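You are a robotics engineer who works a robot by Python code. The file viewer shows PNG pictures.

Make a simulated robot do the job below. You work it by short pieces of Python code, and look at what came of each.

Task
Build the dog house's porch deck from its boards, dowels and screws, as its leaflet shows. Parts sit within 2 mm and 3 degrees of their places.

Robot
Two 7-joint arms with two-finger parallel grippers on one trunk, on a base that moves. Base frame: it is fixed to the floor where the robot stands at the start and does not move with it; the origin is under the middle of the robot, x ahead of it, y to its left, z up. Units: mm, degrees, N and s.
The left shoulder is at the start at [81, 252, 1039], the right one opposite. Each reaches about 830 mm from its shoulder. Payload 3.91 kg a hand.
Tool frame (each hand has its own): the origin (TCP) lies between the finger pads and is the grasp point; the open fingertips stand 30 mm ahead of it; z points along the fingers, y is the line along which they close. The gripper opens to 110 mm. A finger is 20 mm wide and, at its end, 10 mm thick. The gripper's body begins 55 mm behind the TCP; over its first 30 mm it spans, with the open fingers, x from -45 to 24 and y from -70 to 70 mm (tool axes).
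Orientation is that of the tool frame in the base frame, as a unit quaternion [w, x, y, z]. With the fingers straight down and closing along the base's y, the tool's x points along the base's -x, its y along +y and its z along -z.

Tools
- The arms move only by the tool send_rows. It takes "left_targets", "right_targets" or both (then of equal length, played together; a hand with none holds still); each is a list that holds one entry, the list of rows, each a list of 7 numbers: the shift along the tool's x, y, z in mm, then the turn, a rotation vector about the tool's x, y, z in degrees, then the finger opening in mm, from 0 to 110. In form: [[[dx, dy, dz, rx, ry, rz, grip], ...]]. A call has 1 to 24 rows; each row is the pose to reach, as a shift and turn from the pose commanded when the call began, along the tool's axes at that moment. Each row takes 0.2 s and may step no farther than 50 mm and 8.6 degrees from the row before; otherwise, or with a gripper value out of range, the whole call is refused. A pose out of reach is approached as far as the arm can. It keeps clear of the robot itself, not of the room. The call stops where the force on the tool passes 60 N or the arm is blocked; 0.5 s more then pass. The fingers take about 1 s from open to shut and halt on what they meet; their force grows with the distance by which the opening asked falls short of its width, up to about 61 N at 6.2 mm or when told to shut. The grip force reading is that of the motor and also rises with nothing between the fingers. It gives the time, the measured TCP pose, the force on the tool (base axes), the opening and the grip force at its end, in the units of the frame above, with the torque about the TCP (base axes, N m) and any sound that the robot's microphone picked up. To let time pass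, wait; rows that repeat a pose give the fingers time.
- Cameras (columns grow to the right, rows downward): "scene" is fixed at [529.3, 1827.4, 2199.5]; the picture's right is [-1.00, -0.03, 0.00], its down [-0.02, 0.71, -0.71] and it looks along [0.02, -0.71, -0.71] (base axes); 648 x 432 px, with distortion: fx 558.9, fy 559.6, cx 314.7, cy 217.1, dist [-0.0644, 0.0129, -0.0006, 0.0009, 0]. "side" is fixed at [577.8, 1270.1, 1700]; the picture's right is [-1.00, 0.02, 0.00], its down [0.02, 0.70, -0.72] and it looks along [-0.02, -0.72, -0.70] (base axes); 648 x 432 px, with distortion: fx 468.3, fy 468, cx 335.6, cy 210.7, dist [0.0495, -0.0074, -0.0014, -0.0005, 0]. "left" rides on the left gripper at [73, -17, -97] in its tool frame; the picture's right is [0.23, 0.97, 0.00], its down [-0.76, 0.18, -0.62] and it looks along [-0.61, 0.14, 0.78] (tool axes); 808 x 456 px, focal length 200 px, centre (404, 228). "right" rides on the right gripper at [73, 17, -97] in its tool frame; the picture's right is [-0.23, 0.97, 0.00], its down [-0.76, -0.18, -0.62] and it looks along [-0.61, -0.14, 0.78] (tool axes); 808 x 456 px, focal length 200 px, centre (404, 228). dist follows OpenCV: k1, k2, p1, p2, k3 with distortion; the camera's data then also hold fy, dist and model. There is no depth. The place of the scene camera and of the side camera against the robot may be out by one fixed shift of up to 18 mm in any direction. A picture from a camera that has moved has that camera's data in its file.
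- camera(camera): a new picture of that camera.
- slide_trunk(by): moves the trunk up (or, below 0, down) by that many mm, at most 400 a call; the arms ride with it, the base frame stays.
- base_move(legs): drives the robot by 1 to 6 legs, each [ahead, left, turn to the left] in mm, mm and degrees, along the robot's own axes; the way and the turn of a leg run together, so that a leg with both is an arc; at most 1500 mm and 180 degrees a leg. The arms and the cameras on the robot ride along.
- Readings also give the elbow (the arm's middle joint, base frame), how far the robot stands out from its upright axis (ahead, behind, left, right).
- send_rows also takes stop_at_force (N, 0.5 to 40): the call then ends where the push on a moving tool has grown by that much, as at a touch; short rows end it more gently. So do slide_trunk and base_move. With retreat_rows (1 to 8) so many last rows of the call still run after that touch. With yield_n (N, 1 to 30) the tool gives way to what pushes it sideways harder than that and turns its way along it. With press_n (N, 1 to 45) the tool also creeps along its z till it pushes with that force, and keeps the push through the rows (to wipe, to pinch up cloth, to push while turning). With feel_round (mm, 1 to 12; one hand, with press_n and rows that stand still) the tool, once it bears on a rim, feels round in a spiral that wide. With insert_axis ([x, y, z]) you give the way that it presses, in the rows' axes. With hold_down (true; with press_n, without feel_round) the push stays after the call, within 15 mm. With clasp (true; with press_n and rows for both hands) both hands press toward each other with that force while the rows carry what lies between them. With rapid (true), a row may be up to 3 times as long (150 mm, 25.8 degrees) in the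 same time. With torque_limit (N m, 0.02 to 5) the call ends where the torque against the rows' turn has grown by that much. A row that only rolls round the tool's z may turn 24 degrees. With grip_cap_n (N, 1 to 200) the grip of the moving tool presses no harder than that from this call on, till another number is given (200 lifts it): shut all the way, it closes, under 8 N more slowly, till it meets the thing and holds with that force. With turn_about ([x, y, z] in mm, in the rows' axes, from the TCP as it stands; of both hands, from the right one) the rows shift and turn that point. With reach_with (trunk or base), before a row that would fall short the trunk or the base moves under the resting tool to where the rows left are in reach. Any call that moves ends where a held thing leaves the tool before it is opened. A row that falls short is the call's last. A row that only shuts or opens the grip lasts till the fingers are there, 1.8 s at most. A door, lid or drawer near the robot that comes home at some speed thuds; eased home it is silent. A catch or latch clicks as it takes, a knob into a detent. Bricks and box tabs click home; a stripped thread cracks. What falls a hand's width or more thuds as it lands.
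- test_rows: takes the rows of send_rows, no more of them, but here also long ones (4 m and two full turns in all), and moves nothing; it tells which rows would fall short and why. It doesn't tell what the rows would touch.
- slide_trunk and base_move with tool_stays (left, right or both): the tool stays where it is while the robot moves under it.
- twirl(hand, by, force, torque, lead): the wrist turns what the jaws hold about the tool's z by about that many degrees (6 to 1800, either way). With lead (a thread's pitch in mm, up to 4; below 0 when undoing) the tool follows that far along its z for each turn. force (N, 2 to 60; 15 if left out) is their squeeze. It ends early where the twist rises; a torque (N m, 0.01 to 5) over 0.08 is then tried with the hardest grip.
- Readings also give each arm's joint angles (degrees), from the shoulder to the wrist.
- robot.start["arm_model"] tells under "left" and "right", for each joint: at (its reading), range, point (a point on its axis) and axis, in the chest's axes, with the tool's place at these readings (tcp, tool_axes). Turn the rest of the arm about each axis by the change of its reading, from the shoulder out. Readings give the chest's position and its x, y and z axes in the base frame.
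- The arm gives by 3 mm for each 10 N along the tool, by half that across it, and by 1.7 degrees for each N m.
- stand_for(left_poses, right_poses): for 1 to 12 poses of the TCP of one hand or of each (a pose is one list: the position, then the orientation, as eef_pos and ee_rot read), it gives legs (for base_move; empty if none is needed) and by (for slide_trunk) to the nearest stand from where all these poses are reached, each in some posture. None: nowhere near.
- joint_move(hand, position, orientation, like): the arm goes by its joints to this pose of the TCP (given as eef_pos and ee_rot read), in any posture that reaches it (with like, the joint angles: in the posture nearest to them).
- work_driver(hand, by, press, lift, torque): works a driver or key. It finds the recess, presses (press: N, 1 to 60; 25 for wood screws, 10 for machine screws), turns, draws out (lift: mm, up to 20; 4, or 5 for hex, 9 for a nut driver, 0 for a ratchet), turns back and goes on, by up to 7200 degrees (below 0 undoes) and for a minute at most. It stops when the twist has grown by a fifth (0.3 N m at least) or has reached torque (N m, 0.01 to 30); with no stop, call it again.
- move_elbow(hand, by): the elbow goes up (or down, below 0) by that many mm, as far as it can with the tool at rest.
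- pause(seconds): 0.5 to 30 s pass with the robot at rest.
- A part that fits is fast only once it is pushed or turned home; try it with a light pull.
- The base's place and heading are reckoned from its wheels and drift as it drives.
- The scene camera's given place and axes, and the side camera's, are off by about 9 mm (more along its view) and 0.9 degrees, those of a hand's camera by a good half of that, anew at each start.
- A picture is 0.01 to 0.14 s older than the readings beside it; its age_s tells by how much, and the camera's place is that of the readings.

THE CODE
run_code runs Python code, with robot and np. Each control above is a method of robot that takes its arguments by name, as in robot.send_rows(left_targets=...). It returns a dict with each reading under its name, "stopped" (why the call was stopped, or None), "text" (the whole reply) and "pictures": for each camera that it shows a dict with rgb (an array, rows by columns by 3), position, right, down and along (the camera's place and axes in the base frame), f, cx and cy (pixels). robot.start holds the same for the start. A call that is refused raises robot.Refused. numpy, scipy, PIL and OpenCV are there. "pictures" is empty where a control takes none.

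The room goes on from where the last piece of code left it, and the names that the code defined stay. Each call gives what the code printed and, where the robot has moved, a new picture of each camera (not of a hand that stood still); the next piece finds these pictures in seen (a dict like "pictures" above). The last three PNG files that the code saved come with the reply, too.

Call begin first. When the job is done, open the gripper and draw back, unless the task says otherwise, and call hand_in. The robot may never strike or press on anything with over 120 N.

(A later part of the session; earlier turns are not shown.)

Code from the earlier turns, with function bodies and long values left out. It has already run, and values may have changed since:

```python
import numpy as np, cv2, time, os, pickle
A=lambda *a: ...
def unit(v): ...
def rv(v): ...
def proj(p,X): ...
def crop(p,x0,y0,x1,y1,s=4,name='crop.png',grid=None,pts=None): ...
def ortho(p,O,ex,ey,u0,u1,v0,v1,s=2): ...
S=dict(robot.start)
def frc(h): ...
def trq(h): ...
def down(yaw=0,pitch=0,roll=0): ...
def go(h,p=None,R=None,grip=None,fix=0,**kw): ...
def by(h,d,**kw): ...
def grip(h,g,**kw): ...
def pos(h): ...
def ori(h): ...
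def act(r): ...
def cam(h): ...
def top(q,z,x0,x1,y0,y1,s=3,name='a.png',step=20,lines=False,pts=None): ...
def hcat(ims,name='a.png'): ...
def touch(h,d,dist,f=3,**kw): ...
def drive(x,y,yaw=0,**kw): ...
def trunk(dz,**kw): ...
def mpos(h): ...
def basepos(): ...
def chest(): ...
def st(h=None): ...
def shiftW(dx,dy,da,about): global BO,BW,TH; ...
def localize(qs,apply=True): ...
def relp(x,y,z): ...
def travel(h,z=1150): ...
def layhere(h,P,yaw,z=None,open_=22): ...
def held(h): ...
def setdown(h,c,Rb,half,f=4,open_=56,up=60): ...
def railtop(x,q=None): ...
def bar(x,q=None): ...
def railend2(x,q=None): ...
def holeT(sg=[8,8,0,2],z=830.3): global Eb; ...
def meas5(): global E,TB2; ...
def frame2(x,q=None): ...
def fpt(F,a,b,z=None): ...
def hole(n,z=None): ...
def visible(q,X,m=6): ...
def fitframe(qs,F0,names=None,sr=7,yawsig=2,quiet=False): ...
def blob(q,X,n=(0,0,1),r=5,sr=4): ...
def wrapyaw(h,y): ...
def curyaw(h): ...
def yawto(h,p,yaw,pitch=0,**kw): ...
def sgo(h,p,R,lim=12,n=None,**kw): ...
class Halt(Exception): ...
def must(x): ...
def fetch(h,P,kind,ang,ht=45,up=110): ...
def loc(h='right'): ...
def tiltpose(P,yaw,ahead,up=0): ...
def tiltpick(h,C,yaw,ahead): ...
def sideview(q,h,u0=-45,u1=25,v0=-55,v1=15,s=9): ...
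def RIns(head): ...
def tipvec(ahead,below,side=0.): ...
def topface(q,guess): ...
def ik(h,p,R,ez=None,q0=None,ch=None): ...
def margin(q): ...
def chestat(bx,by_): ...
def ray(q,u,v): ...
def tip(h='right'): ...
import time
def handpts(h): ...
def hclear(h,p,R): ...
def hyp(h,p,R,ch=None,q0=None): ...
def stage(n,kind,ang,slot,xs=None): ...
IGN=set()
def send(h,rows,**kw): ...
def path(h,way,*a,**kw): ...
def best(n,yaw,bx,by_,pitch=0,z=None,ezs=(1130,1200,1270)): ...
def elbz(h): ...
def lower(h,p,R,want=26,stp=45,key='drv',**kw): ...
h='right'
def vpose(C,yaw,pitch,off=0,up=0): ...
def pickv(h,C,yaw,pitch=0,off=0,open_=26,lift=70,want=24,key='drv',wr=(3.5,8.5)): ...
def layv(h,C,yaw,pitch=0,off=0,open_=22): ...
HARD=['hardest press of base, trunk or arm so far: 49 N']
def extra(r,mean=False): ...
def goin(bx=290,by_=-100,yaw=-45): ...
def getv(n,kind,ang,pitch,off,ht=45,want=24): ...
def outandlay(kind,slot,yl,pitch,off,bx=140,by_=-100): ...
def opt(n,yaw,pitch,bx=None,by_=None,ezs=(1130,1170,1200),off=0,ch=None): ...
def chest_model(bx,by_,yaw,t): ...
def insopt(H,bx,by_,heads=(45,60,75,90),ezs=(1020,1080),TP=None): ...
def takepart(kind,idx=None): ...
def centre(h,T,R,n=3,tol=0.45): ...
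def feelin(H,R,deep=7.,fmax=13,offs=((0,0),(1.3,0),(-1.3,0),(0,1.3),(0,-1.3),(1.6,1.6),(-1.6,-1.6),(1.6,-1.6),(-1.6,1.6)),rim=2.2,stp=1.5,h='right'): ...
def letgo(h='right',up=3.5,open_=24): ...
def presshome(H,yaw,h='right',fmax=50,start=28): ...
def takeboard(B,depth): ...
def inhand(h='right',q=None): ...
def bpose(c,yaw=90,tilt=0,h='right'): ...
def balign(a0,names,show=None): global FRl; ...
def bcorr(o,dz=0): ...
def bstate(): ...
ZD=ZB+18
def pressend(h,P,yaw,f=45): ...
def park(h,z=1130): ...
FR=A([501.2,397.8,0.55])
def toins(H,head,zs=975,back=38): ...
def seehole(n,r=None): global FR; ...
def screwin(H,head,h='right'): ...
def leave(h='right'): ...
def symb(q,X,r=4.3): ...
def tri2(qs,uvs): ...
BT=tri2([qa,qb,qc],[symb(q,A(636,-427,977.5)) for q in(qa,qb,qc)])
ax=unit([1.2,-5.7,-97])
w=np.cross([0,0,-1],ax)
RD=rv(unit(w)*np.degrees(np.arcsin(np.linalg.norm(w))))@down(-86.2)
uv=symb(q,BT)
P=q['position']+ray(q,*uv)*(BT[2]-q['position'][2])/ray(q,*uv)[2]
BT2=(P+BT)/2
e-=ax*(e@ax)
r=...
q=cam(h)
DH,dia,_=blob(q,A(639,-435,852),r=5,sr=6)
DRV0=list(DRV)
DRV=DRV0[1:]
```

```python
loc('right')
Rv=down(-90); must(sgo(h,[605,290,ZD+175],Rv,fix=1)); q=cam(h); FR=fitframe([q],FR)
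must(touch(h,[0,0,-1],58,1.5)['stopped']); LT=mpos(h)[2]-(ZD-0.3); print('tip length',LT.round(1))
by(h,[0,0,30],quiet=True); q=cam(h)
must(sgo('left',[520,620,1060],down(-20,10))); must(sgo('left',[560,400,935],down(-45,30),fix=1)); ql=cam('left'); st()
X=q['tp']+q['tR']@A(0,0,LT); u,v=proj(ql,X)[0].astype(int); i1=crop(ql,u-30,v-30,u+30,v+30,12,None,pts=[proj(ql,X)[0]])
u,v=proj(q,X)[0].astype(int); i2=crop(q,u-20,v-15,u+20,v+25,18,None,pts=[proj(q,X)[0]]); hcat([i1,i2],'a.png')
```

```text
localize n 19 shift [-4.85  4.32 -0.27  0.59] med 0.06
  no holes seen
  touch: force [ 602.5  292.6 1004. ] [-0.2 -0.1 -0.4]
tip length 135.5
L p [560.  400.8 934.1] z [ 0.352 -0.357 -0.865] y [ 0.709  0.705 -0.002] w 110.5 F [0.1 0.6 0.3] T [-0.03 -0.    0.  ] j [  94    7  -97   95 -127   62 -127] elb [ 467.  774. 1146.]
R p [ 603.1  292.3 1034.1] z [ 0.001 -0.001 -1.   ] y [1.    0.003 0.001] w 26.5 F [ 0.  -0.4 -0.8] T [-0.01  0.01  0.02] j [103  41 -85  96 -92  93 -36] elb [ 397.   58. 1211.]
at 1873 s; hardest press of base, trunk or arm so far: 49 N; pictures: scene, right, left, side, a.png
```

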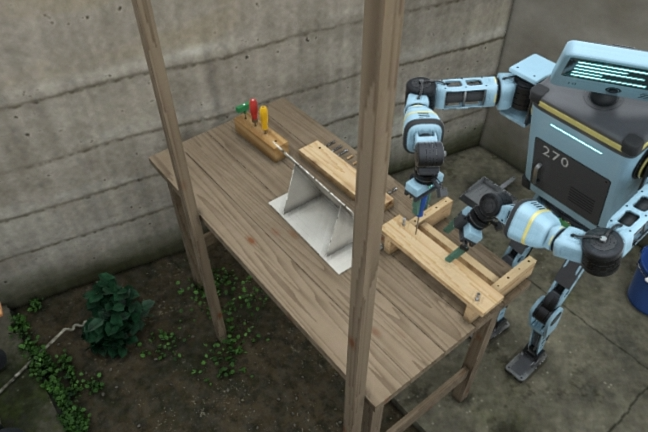

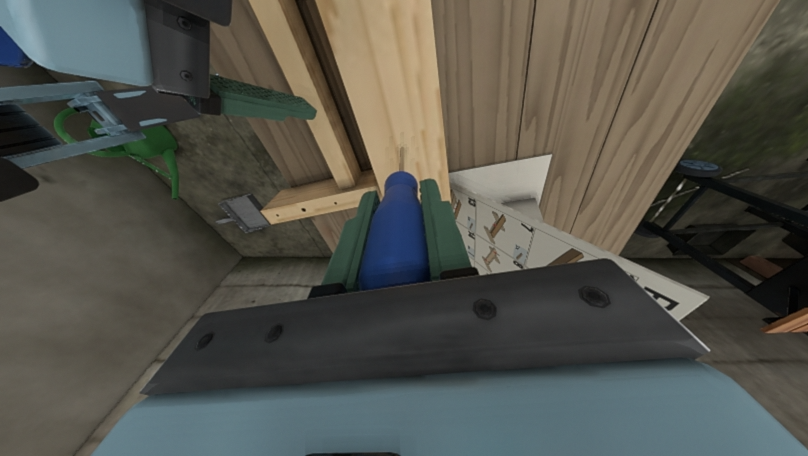

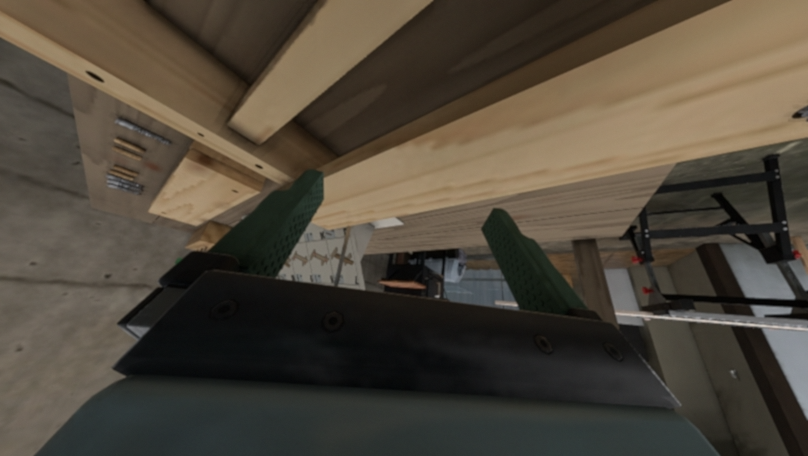

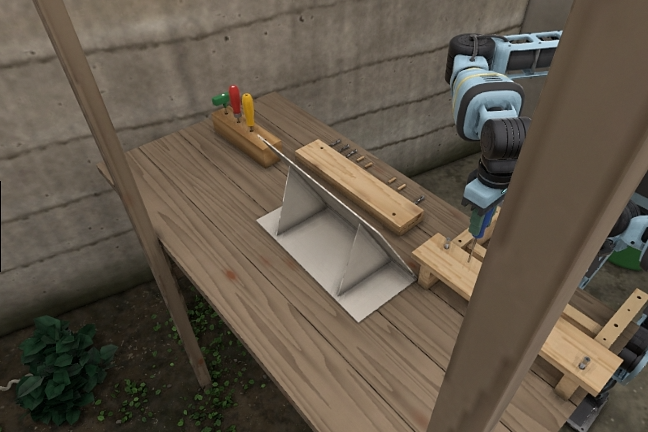

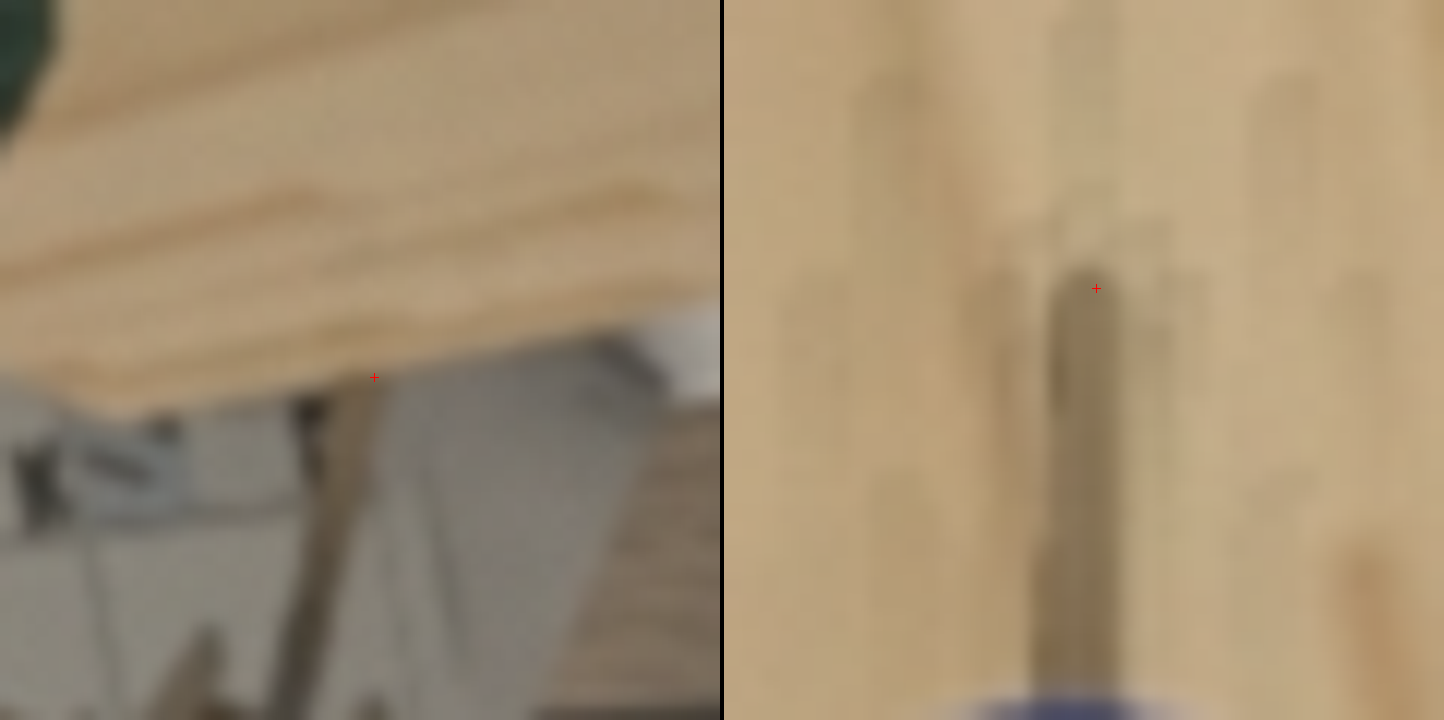

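```python
DT=A(-0.8,-0.6,135.5); TIP=DT
def headfind(q,X,sr=9,name=None):
    "centre of the grey screw head near X (on the plane z = X[2])"
    s=10; R=sr+8; im=ortho(q,X,[1,0,0],[0,1,0],-R,R,-R,R,s).astype(np.float32); f=im[...,2]/(im[...,0]+1)
    g=np.clip((f-0.84)/0.1,0,1)*np.clip((im.sum(2)-210)/60,0,1); yy,xx=np.mgrid[:g.shape[0],:g.shape[1]]; U=xx/s-R; V=R-yy/s
    k=np.zeros((111,111),np.float32); ky,kx=np.mgrid[-55:56,-55:56]/s; kr=np.hypot(kx,ky); k[(kr<4.8)&(kr>2.6)]=1
    b=im.sum(2)/im.sum(2).max(); c=cv2.filter2D(g*b,-1,k); c[np.hypot(U,V)>sr]=0; i=np.unravel_index(c.argmax(),c.shape); P=A(X)+A(U[i],V[i],0)
    P2,dia,_=blob(q,P,r=2.1,sr=1.2)
    print('  head ring',P.round(1),'recess',P2.round(1),'dia',round(float(dia),1),'score',round(float(c.max()/k.sum()),2))
    img=top(q,X[2],P[0]-14,P[0]+14,P[1]-14,P[1]+14,16,name,5,pts=[P,P2]); return P,P2,img
def holddown(P,yaw,pitch=0,f=30):
    hh='left'; R=down(yaw,pitch); t=np.radians(abs(pitch)); low=A(10*np.sign(pitch),0,30); p=A(P)-R@low
    must(sgo(hh,p+[0,0,45],R,grip=0,fix=1)); go(hh,p+[0,0,7],R,step=10,fix=1,quiet=True); must(touch(hh,[0,0,-1],14,3)['stopped'])
    kw=dict(insert_axis=[float(a) for a in R.T@A(0,0,-1)]) if pitch else {}
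    r=send(hh,[[0,0,0,0,0,0,0]]*6,press_n=f,hold_down=True,**kw); print('  hold',extra(r)[:200],frc(hh).round(1),pos(hh).round(1))
must(sgo('left',[500,520,1000],down(0,10)))
ql=cam('left'); must(sgo('left',[440,600,930],down(60,0),fix=1)); ql=cam('left'); FR=fitframe([ql],FR,names=['S2L','D2L','D3L','S3L'])
holddown(fpt(FR,-55,176),20)
HS=hole('S1R',ZD+28); go(h,HS+[0,0,30]-Rv@DT,Rv,fix=1,quiet=True,hold=3); q=cam(h); P,P2,img=headfind(q,HS,name='a.png'); print(frc('left'))
```

```text
frame [499.84 394.28   0.19] D2L(-0.2,-0.0) D3L(0.2,0.0) S3L(-0.0,0.0)
  touch: force [446.4 569.9 879.8] [-0.9 -0.2  0.6]
  hold left_still pressing with: 30 [-0.3  2.5 29.5] [446.4 569.5 879.7]
  [left_still pressing with: 30]
  head ring [582.3 217.6 896.8] recess [582.2 217.3 896.8] dia 3.9 score 0.89
[-1.27 -0.17 30.3 ]
at 1889 s; hardest press of base, trunk or arm so far: 49 N; pictures: scene, right, left, side, a.png
```

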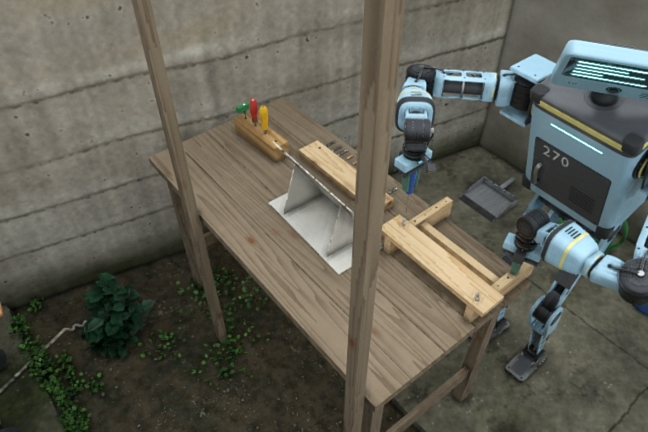

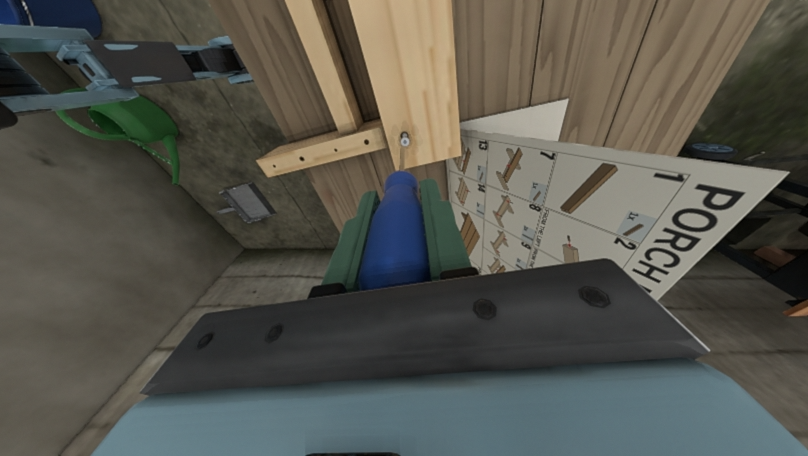

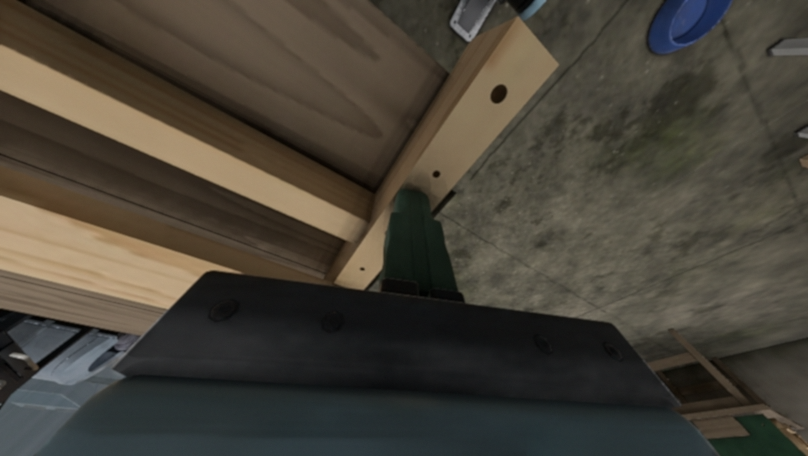

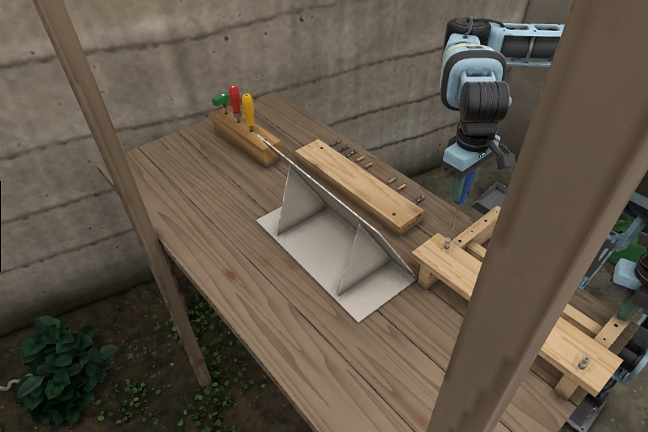

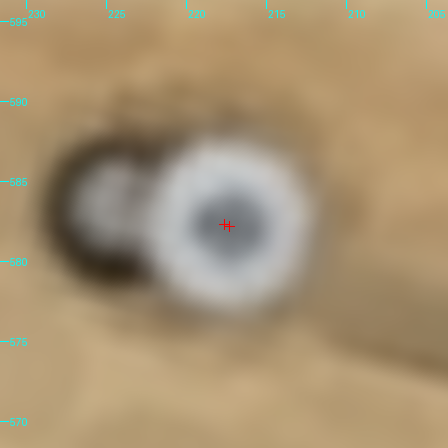

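```python
HARD.append('left_still pressing with: 30')
T=(P+P2)/2; centre(h,T+[0,0,6],Rv); print(tip().round(1),S['right_joint angles']); z0=tip()[2]
r=robot.work_driver(hand='right',by=720,press=25,lift=5,torque=2.5); act(r); print(extra(r)); st(); print('tip',tip().round(1))
q=cam(h); crop(q,340,100,470,200,8,'a.png')
```

```text
[582.7 217.4 900.6] [102.2, 51.9, -83.8, 100.5, -91.6, 93.9, -42.6]
  [turned: 718.0]
turned: 718.0
L p [446.4 568.1 881.3] z [ 0.006 -0.011 -1.   ] y [-0.338  0.941 -0.013] w 0.0 F [-0.5 -1.8 31.3] T [ 0.02  0.11 -0.01] j [  83   26  -94  116 -115   87  -67] elb [ 432.  877. 1098.]
R p [ 579.   217.1 1026.3] z [ 0.006  0.005 -1.   ] y [0.999 0.052 0.007] w 26.5 F [ 2.   0.8 -1.1] T [ 0.12 -0.19  0.  ] j [ 90  52 -70 102 -98  99 -46] elb [ 350.   16. 1169.]
tip [579.3 216.9 890.8]
at 1956 s; hardest press of base, trunk or arm so far: 49 N; pictures: scene, right, side, a.png
```

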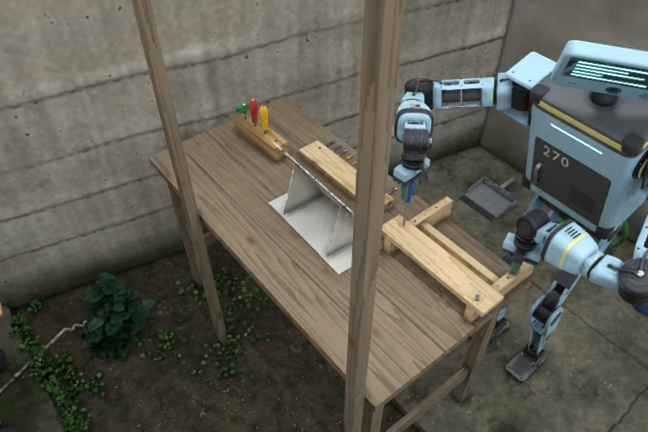

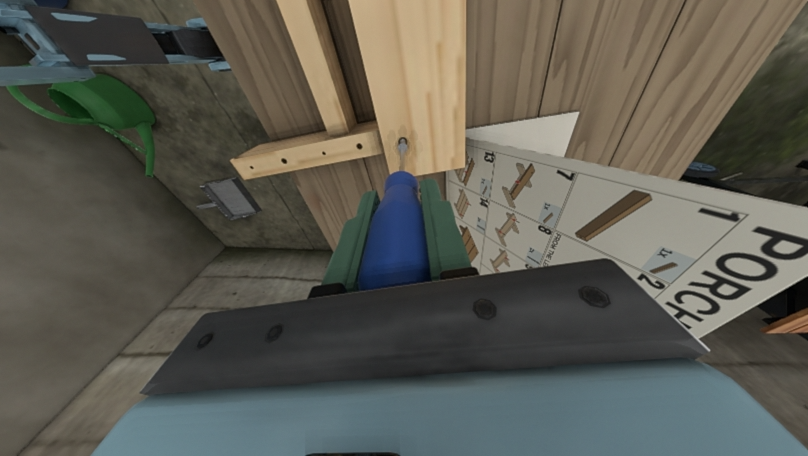

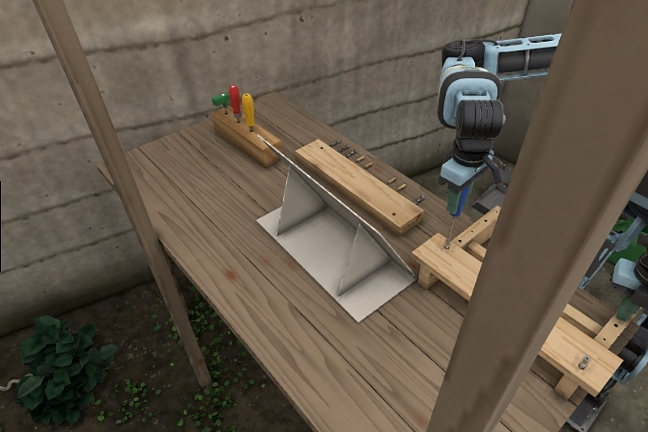

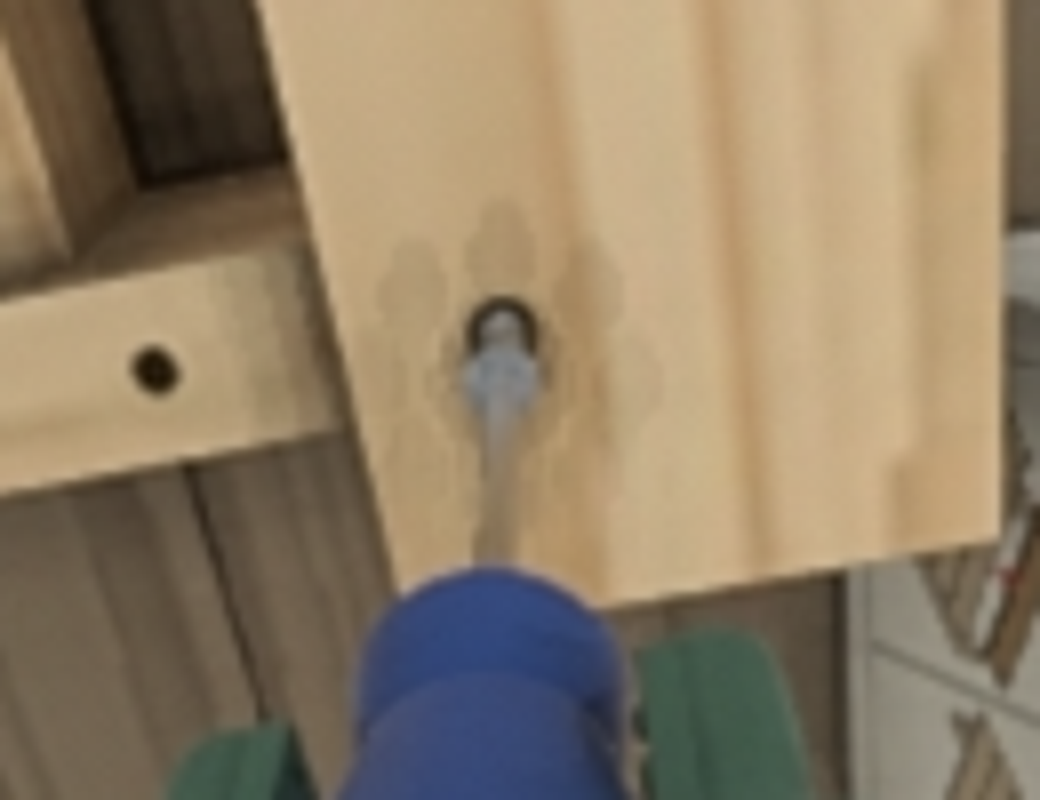

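```python
print(r['text'][-700:])
def headz(X,zg):
    "height of the head's top over the board, by touch beside the recess"
    go(h,A(X[0]+3,X[1],zg+5)-Rv@DT,Rv,fix=1,quiet=True); must(touch(h,[0,0,-1],16,1.5)['stopped']); z=tip()[2]; by(h,[0,0,6],quiet=True); print('  head over board',round(z-(ZD-0.3),1)); return z
by(h,[0,0,10],step=3,quiet=True); print(frc(h))
go(h,T+[0,0,25]-Rv@DT,Rv,fix=1,quiet=True,hold=2); q=cam(h); P,P2,img=headfind(q,T-[0,0,5],name='a.png'); zh=headz(P,896)
```

```text
25.5, -93.5, 115.9, -115.0, 86.7, -67.3]
left_elbow: [-272.1, 938.4, 1097.8]
right_eef_pos: [288.9, 562.0, 1026.3]
right_ee_rot: [-0.001, 0.37, 0.929, 0.004]
right_ft_force: [0.9, 1.9, -1.1]
right_wrist_torque: [0.22, -0.05, 0.0]
right_width: 26.5
right_grasp_force: 60.7
right_joint angles: [90.1, 51.5, -69.5, 102.1, -98.2, 99.3, -46.2]
right_elbow: [261.8, 258.5, 1169.0]
trunk travel left (down, up): [-476.0, 38.0]
robot x, y, heading: [-258.9, 455.5, 42.4]
stands out: [539.0, 280.0, 427.0, 571.0]
chest position: [-251.2, 460.8, 1227.2]
chest axes: [[0.7108, 0.6466, -0.2768], [-0.6729, 0.7398, 0.0002], [0.2049, 0.1861, 0.9609]]
hardest press of base, trunk or arm so far: 49 N
turned: 718.0
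[-0.09  0.63 -1.5 ]
  head ring [580.  218.8 891.8] recess [580.  218.  891.8] dia 3.5 score 0.85
  touch: force [ 585.1  220.8 1027.3] [-0.3  0.1 -1.1]
  head over board 23.3
at 1962 s; hardest press of base, trunk or arm so far: 49 N; pictures: scene, right, side, a.png
```

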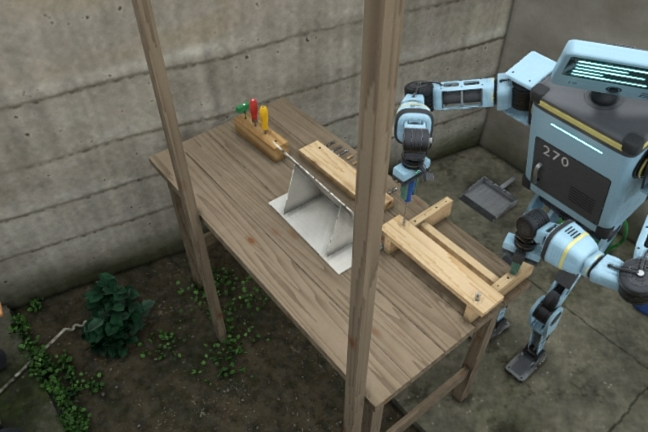

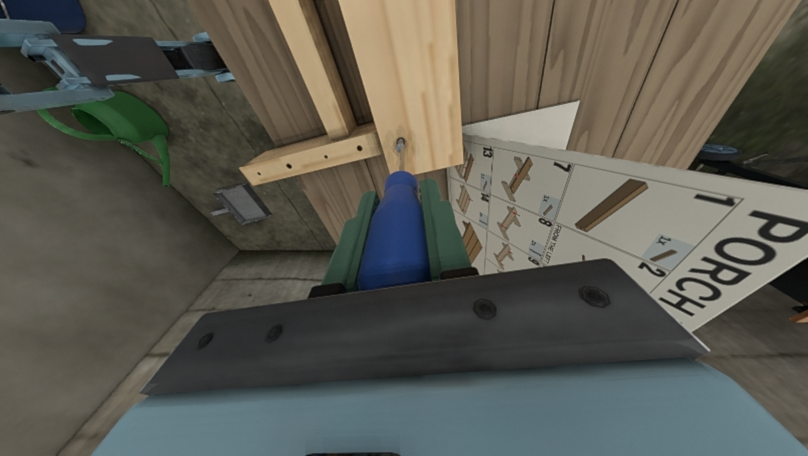

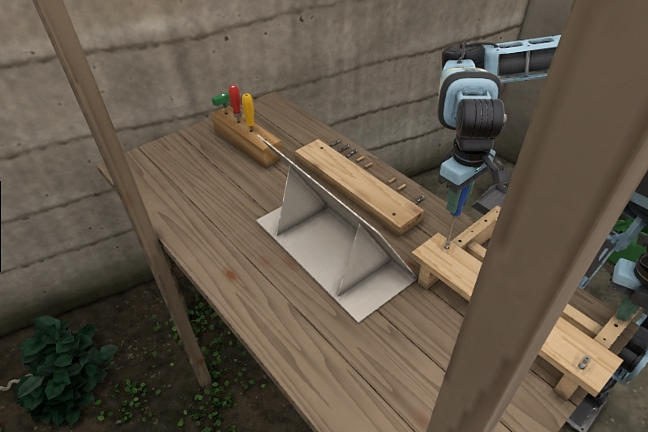

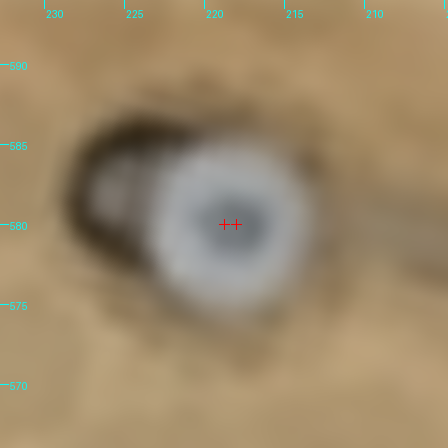

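```python
def drivecall(X,zh,byy=7200,press_=25,torque=2.5):
    "X: rough place of the head, zh: its height"
    go(h,A(X[0],X[1],zh+25)-Rv@DT,Rv,fix=1,quiet=True,hold=2); q=cam(h); P,P2,img=headfind(q,A(X[0],X[1],zh),name='a.png'); T=(P+P2)/2
    must(np.linalg.norm(P-P2)<1.5 and np.linalg.norm((T-X)[:2])<7)
    centre(h,T+[0,0,6],Rv); t0=S['clock']
    r=robot.work_driver(hand='right',by=byy,press=press_,lift=5,torque=torque); act(r)
    print('  %.0f s tip'%(S['clock']-t0),tip().round(1),'over board',round(tip()[2]-ZD+0.3,1),'lean',np.degrees(np.arccos(-ori(h)[2,2])).round(1),'F',frc(h).round(1),'T',trq(h).round(2),'w',S['right_width'],'left',frc('left').round(0),pos('left').round(1))
    t=tip().copy(); by(h,-ori(h)[:,2]*10,step=3,quiet=True); return r,t
r,t=drivecall(P,zh)
```

```text
head ring [580.4 219.5 891.8] recess [580.3 218.8 891.8] dia 3.7 score 0.81
  [turned: 380.0]
  56 s tip [579.2 219.9 892.4] over board 23.9 lean 0.4 F [ 0.2 -0.2  0. ] T [ 0.02 -0.04  0.01] w 26.5 left [-1. -2. 29.] [445.1 567.3 879.7]
at 2024 s; hardest press of base, trunk or arm so far: 49 N; pictures: scene, right, side, a.png
```

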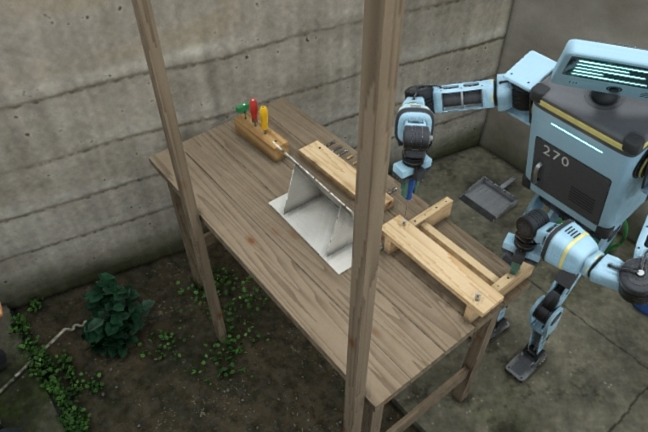

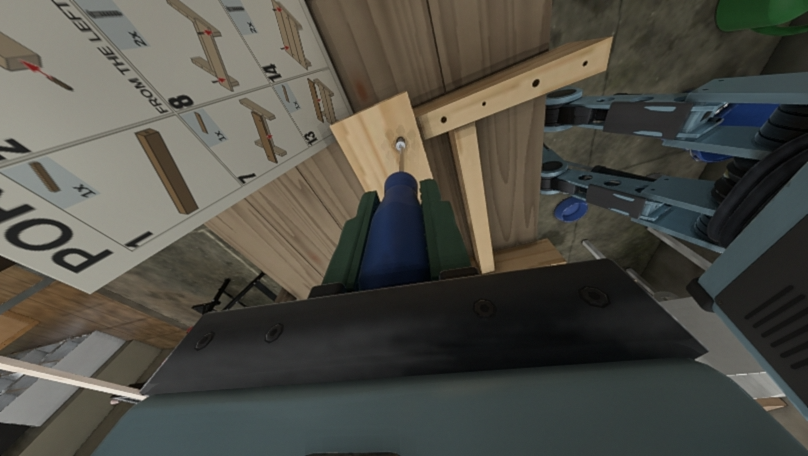

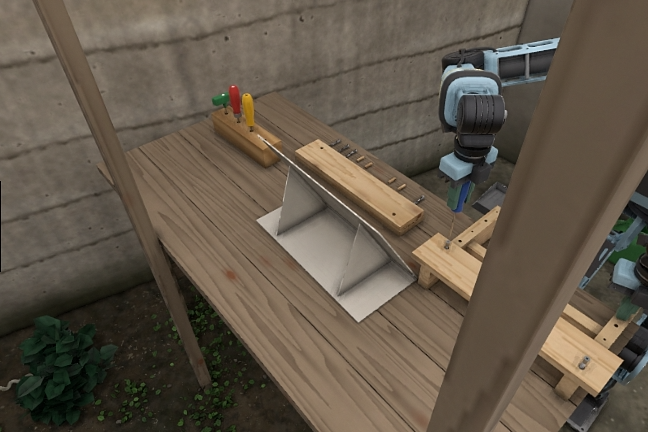

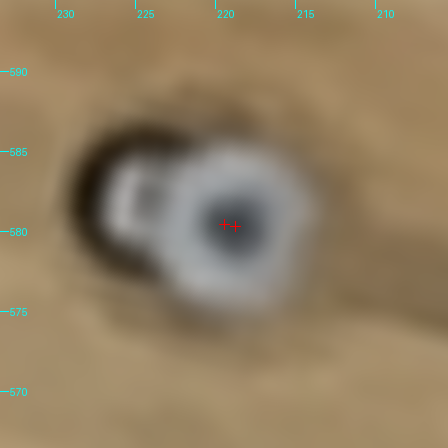

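```python
st(h)
def upright(h='right'):
    R=ori(h); w=np.cross(R[:,2],[0,0,-1]); return rv(np.degrees(w))@R
def drivecall(X,zh,byy=7200,press_=25,torque=2.5,look=True):
    "X: rough place of the head, zh: its height"
    R=upright(); T=A(X[0],X[1],zh)
    if look:
        go(h,T+[0,0,25]-R@DT,R,fix=1,quiet=True,hold=2); q=cam(h); P,P2,img=headfind(q,T,name='a.png'); T=(P+P2)/2
        must(np.linalg.norm(P-P2)<1.5 and np.linalg.norm((T-X)[:2])<7)
    centre(h,T+[0,0,5.5],R); t0=S['clock']; j0=S['right_joint angles'][6]
    r=robot.work_driver(hand='right',by=byy,press=press_,lift=5,torque=torque); act(r)
    print('  %.0f s j7 %d->%d tip'%(S['clock']-t0,j0,S['right_joint angles'][6]),tip().round(1),'over board',round(tip()[2]-ZD+0.3,1),'lean',np.degrees(np.arccos(-ori(h)[2,2])).round(1),'F',frc(h).round(1),'T',trq(h).round(2),'w',S['right_width'],'left',frc('left').round(0),pos('left').round(1))
    t=tip().copy(); by(h,-ori(h)[:,2]*10,step=3,quiet=True); return r,t,T
zh-=380/360*3
for i in range(2):
    r,t,T=drivecall(T,zh); zh-=r['turned']/360*3; print(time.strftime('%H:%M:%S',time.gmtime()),'expected head',round(zh-ZD+0.3,1))
    if extra(r).count('|'): break
```

```text
R p [ 578.9  218.8 1037.2] z [-0.006  0.004 -1.   ] y [-0.992  0.124  0.006] w 26.5 F [ 0.3  0.4 -1.3] T [-0.02 -0.01  0.01] j [  84   49  -60  102 -101  106  143] elb [ 352.   23. 1150.]
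  head ring [579.4 219.9 888.6] recess [579.5 220.1 888.6] dia 3.4 score 0.88
  off by [ 1.6 -1.6 -1.9] 0.4
  [turned: 740.0]
  54 s j7 144->132 tip [580.5 219.6 885.2] over board 16.7 lean 0.5 F [ 0.1 -0.5  0.2] T [-0.01 -0.04 -0.01] w 26.5 left [ 0. -1. 29.] [445.9 566.6 879.9]
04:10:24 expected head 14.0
  head ring [580.5 219.  882.5] recess [580.4 219.3 882.5] dia 3.3 score 0.92
  [turned: 119.0]
  63 s j7 134->143 tip [580.7 219.5 885.2] over board 16.7 lean 0.7 F [-0.1  0.3 -1.4] T [-0.01 -0.01 -0.03] w 26.5 left [-1.  1. 31.] [446.6 568.2 880.1]
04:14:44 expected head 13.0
at 2152 s; hardest press of base, trunk or arm so far: 49 N; pictures: scene, right, side, a.png
```

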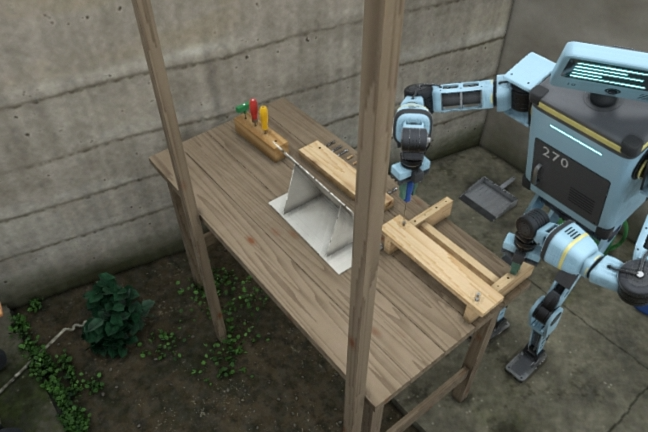

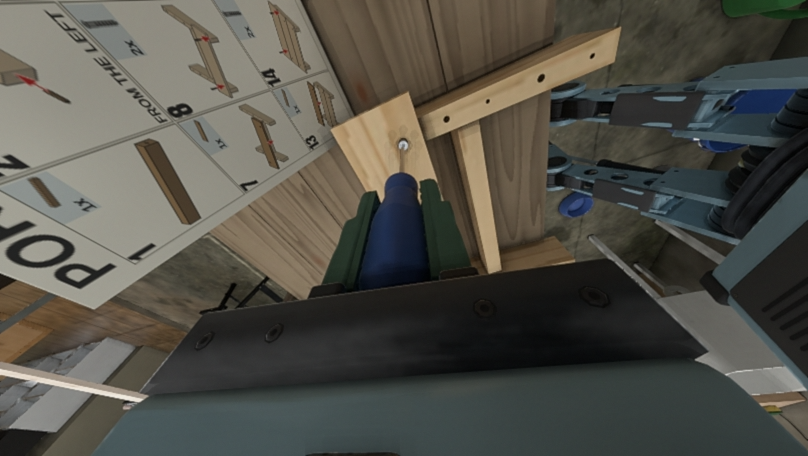

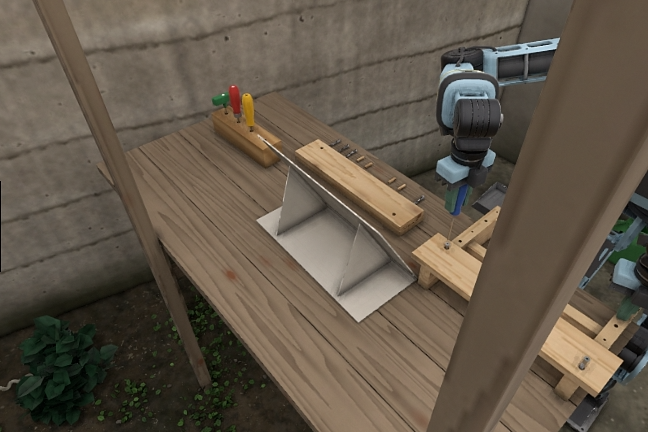

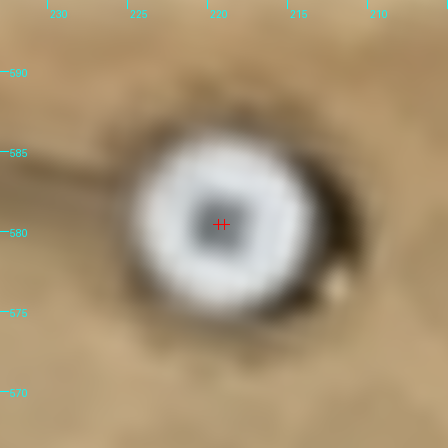

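```python
def headz(X,zg):
    "height of the head's top, by touch beside the recess"
    R=upright(); go(h,A(X[0]+3,X[1],zg+4)-R@DT,R,fix=1,quiet=True); must(touch(h,[0,0,-1],16,1.5)['stopped']); z=tip()[2]; by(h,[0,0,6],quiet=True); print('  head over board',round(z-(ZD-0.3),1)); return z
zh=headz(T,zh+2)
for i in range(2):
    r,t,T=drivecall(T,zh); zh-=r['turned']/360*3; print(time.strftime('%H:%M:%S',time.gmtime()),'expected head',round(zh-ZD+0.3,1))
    if extra(r).count('|'): break
print({k:v for k,v in r.items() if k not in robot.start and k not in('text','pictures')})
```

```text
touch: force [ 581.2  219.  1013.2] [-0.9  0.1  0. ]
  head over board 9.2
  head ring [581.5 220.  877.7] recess [581.4 220.4 877.7] dia 3.5 score 0.89
  [turned: 729.0]
  54 s j7 145->131 tip [581.  219.2 880.3] over board 11.8 lean 0.3 F [ 1.4 -0.3 -0.4] T [0.02 0.02 0.02] w 26.5 left [-1.  1. 29.] [446.4 568.6 880.1]
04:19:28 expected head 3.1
  head ring [581.3 220.2 871.6] recess [582.  224.3 871.6] dia 5.4 score 0.84
Traceback (most recent call last):
  File "code175", line 6, in <module>
    r,t,T=drivecall(T,zh); zh-=r['turned']/360*3; print(time.strftime('%H:%M:%S',time.gmtime()),'expected head',round(zh-ZD+0.3,1))
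          ~~~~~~~~~^^^^^^
  File "code174", line 9, in drivecall
    must(np.linalg.norm(P-P2)<1.5 and np.linalg.norm((T-X)[:2])<7)
    ~~~~^^^^^^^^^^^^^^^^^^^^^^^^^^^^^^^^^^^^^^^^^^^^^^^^^^^^^^^^^^
  File "code92", line 29, in must
    if not x: raise Halt()
              ^^^^^^^^^^^^
Halt
at 2217 s; hardest press of base, trunk or arm so far: 49 N; pictures: scene, right, side, a.png
```

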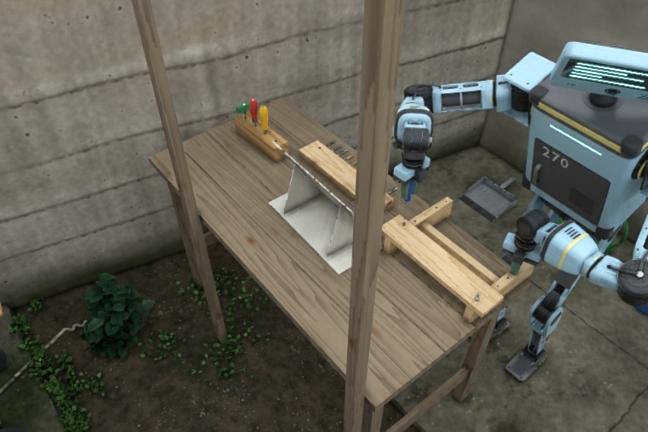

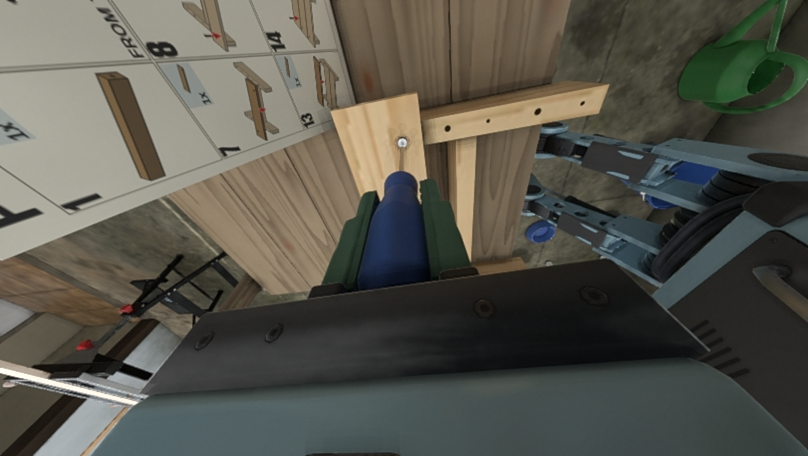

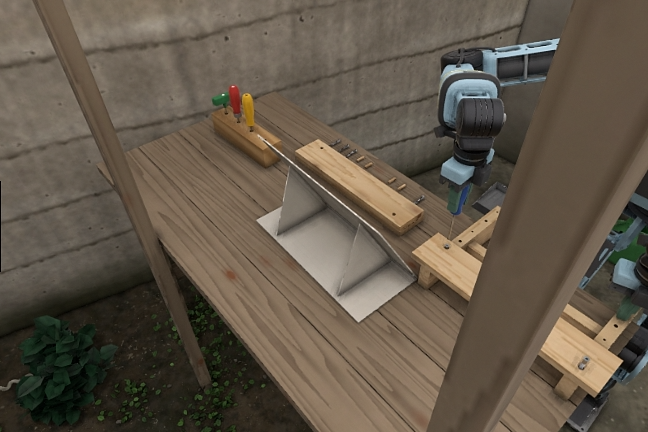

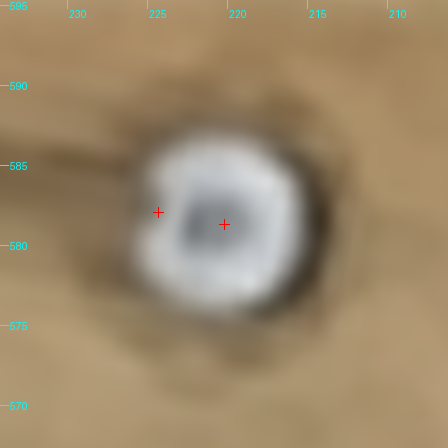

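```python
def drivecall(X,zh,byy=7200,press_=25,torque=2.5,look=True):
    "X: rough place of the head, zh: its height"
    R=upright(); T=A(X[0],X[1],zh)
    if look:
        go(h,T+[0,0,36]-R@DT,R,fix=1,quiet=True,hold=2); q=cam(h); P,P2,img=headfind(q,T,name='a.png'); T=(P+P2)/2 if np.linalg.norm(P-P2)<1.2 else P
        must(np.linalg.norm((T-X)[:2])<8)
    centre(h,T+[0,0,5.5],R); t0=S['clock']; j0=S['right_joint angles'][6]
    r=robot.work_driver(hand='right',by=byy,press=press_,lift=5,torque=torque); act(r)
    print('  %.0f s j7 %d->%d tip'%(S['clock']-t0,j0,S['right_joint angles'][6]),tip().round(1),'over board',round(tip()[2]-ZD+0.3,1),'lean',np.degrees(np.arccos(-ori(h)[2,2])).round(1),'F',frc(h).round(1),'T',trq(h).round(2),'w',S['right_width'],'left',frc('left').round(0),pos('left').round(1),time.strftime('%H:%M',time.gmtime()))
    t=tip().copy(); by(h,-ori(h)[:,2]*10,step=3,quiet=True); return r,t,T
zh=ZD-0.3+7.3
r,t,T=drivecall(T,zh); zh-=r['turned']/360*3; print('expected head',round(zh-ZD+0.3,1),r['stopped'])
```

```text
head ring [580.6 219.8 875.8] recess [580.8 220.1 875.8] dia 3.3 score 0.91
  [turned: 679.0]
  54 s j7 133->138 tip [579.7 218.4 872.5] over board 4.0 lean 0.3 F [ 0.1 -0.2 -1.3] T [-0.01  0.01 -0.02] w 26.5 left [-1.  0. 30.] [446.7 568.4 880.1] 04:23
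expected head 1.6 None
at 2278 s; hardest press of base, trunk or arm so far: 49 N; pictures: scene, right, side, a.png
```

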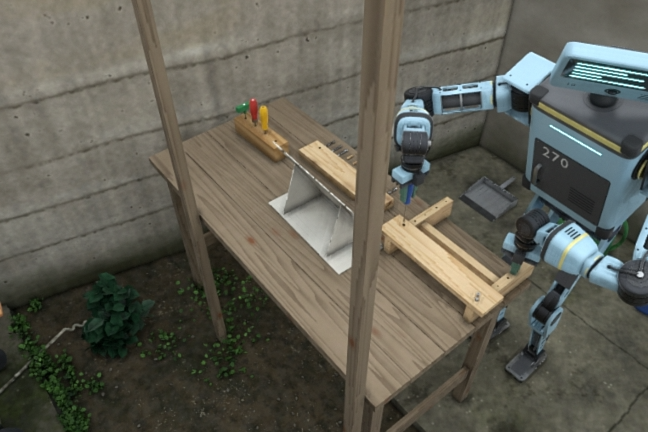

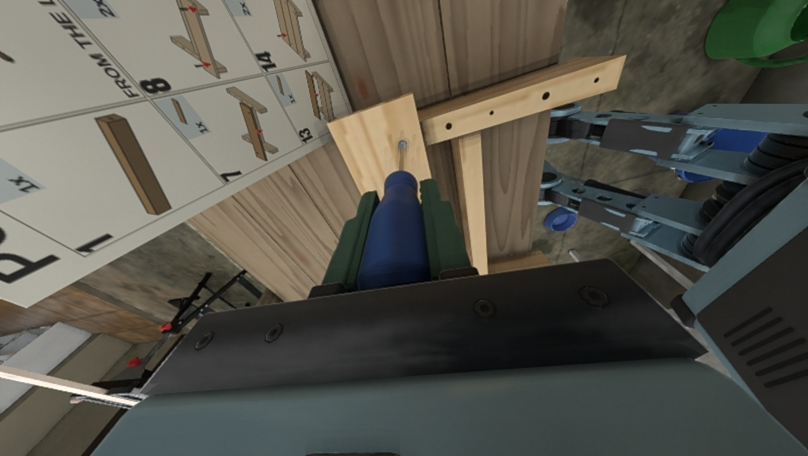

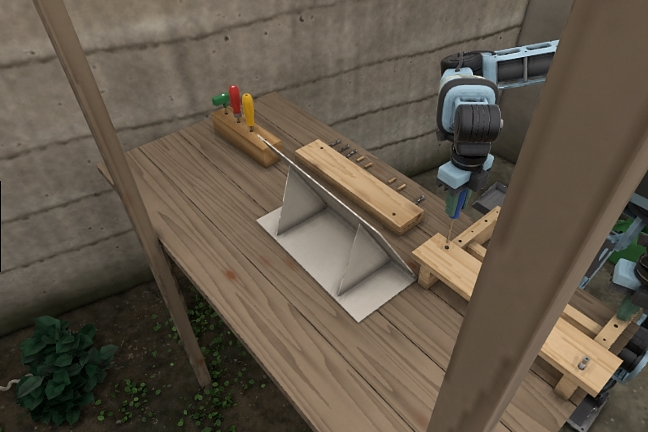

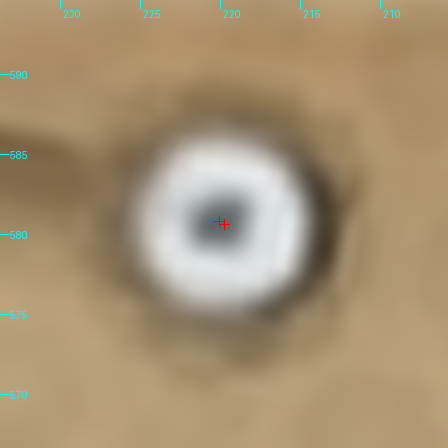

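```python
zh=ZD-0.3+1.2; R=upright(); go(h,A(T[0],T[1],zh+36)-R@DT,R,fix=1,quiet=True,hold=2); q=cam(h); P,P2,img=headfind(q,A(T[0],T[1],zh),name='a.png'); T=(P+P2)/2
centre(h,T+[0,0,5.5],R); t0=S['clock']
r=robot.work_driver(hand='right',by=40,press=25,lift=5,torque=2.0); act(r); print(S['clock']-t0,'tip over board',round(tip()[2]-ZD+0.3,1),tip().round(1),frc(h),trq(h),S['right_joint angles'],S.get("right joints allow a turn about the tool's z of"))
```

```text
head ring [580.6 218.9 869.7] recess [582.  216.8 869.7] dia 6.9 score 0.49
  [turned: 0.0]
62.90000000000009 tip over board 0.6 [584.6 212.7 869.1] [ 0.28  0.15 -0.7 ] [-0.02 -0.02  0.  ] [84.6, 50.2, -64.3, 101.0, -102.5, 100.8, -48.3] [30.0, -310.0]
at 2345 s; hardest press of base, trunk or arm so far: 49 N; pictures: scene, right, side, a.png
```

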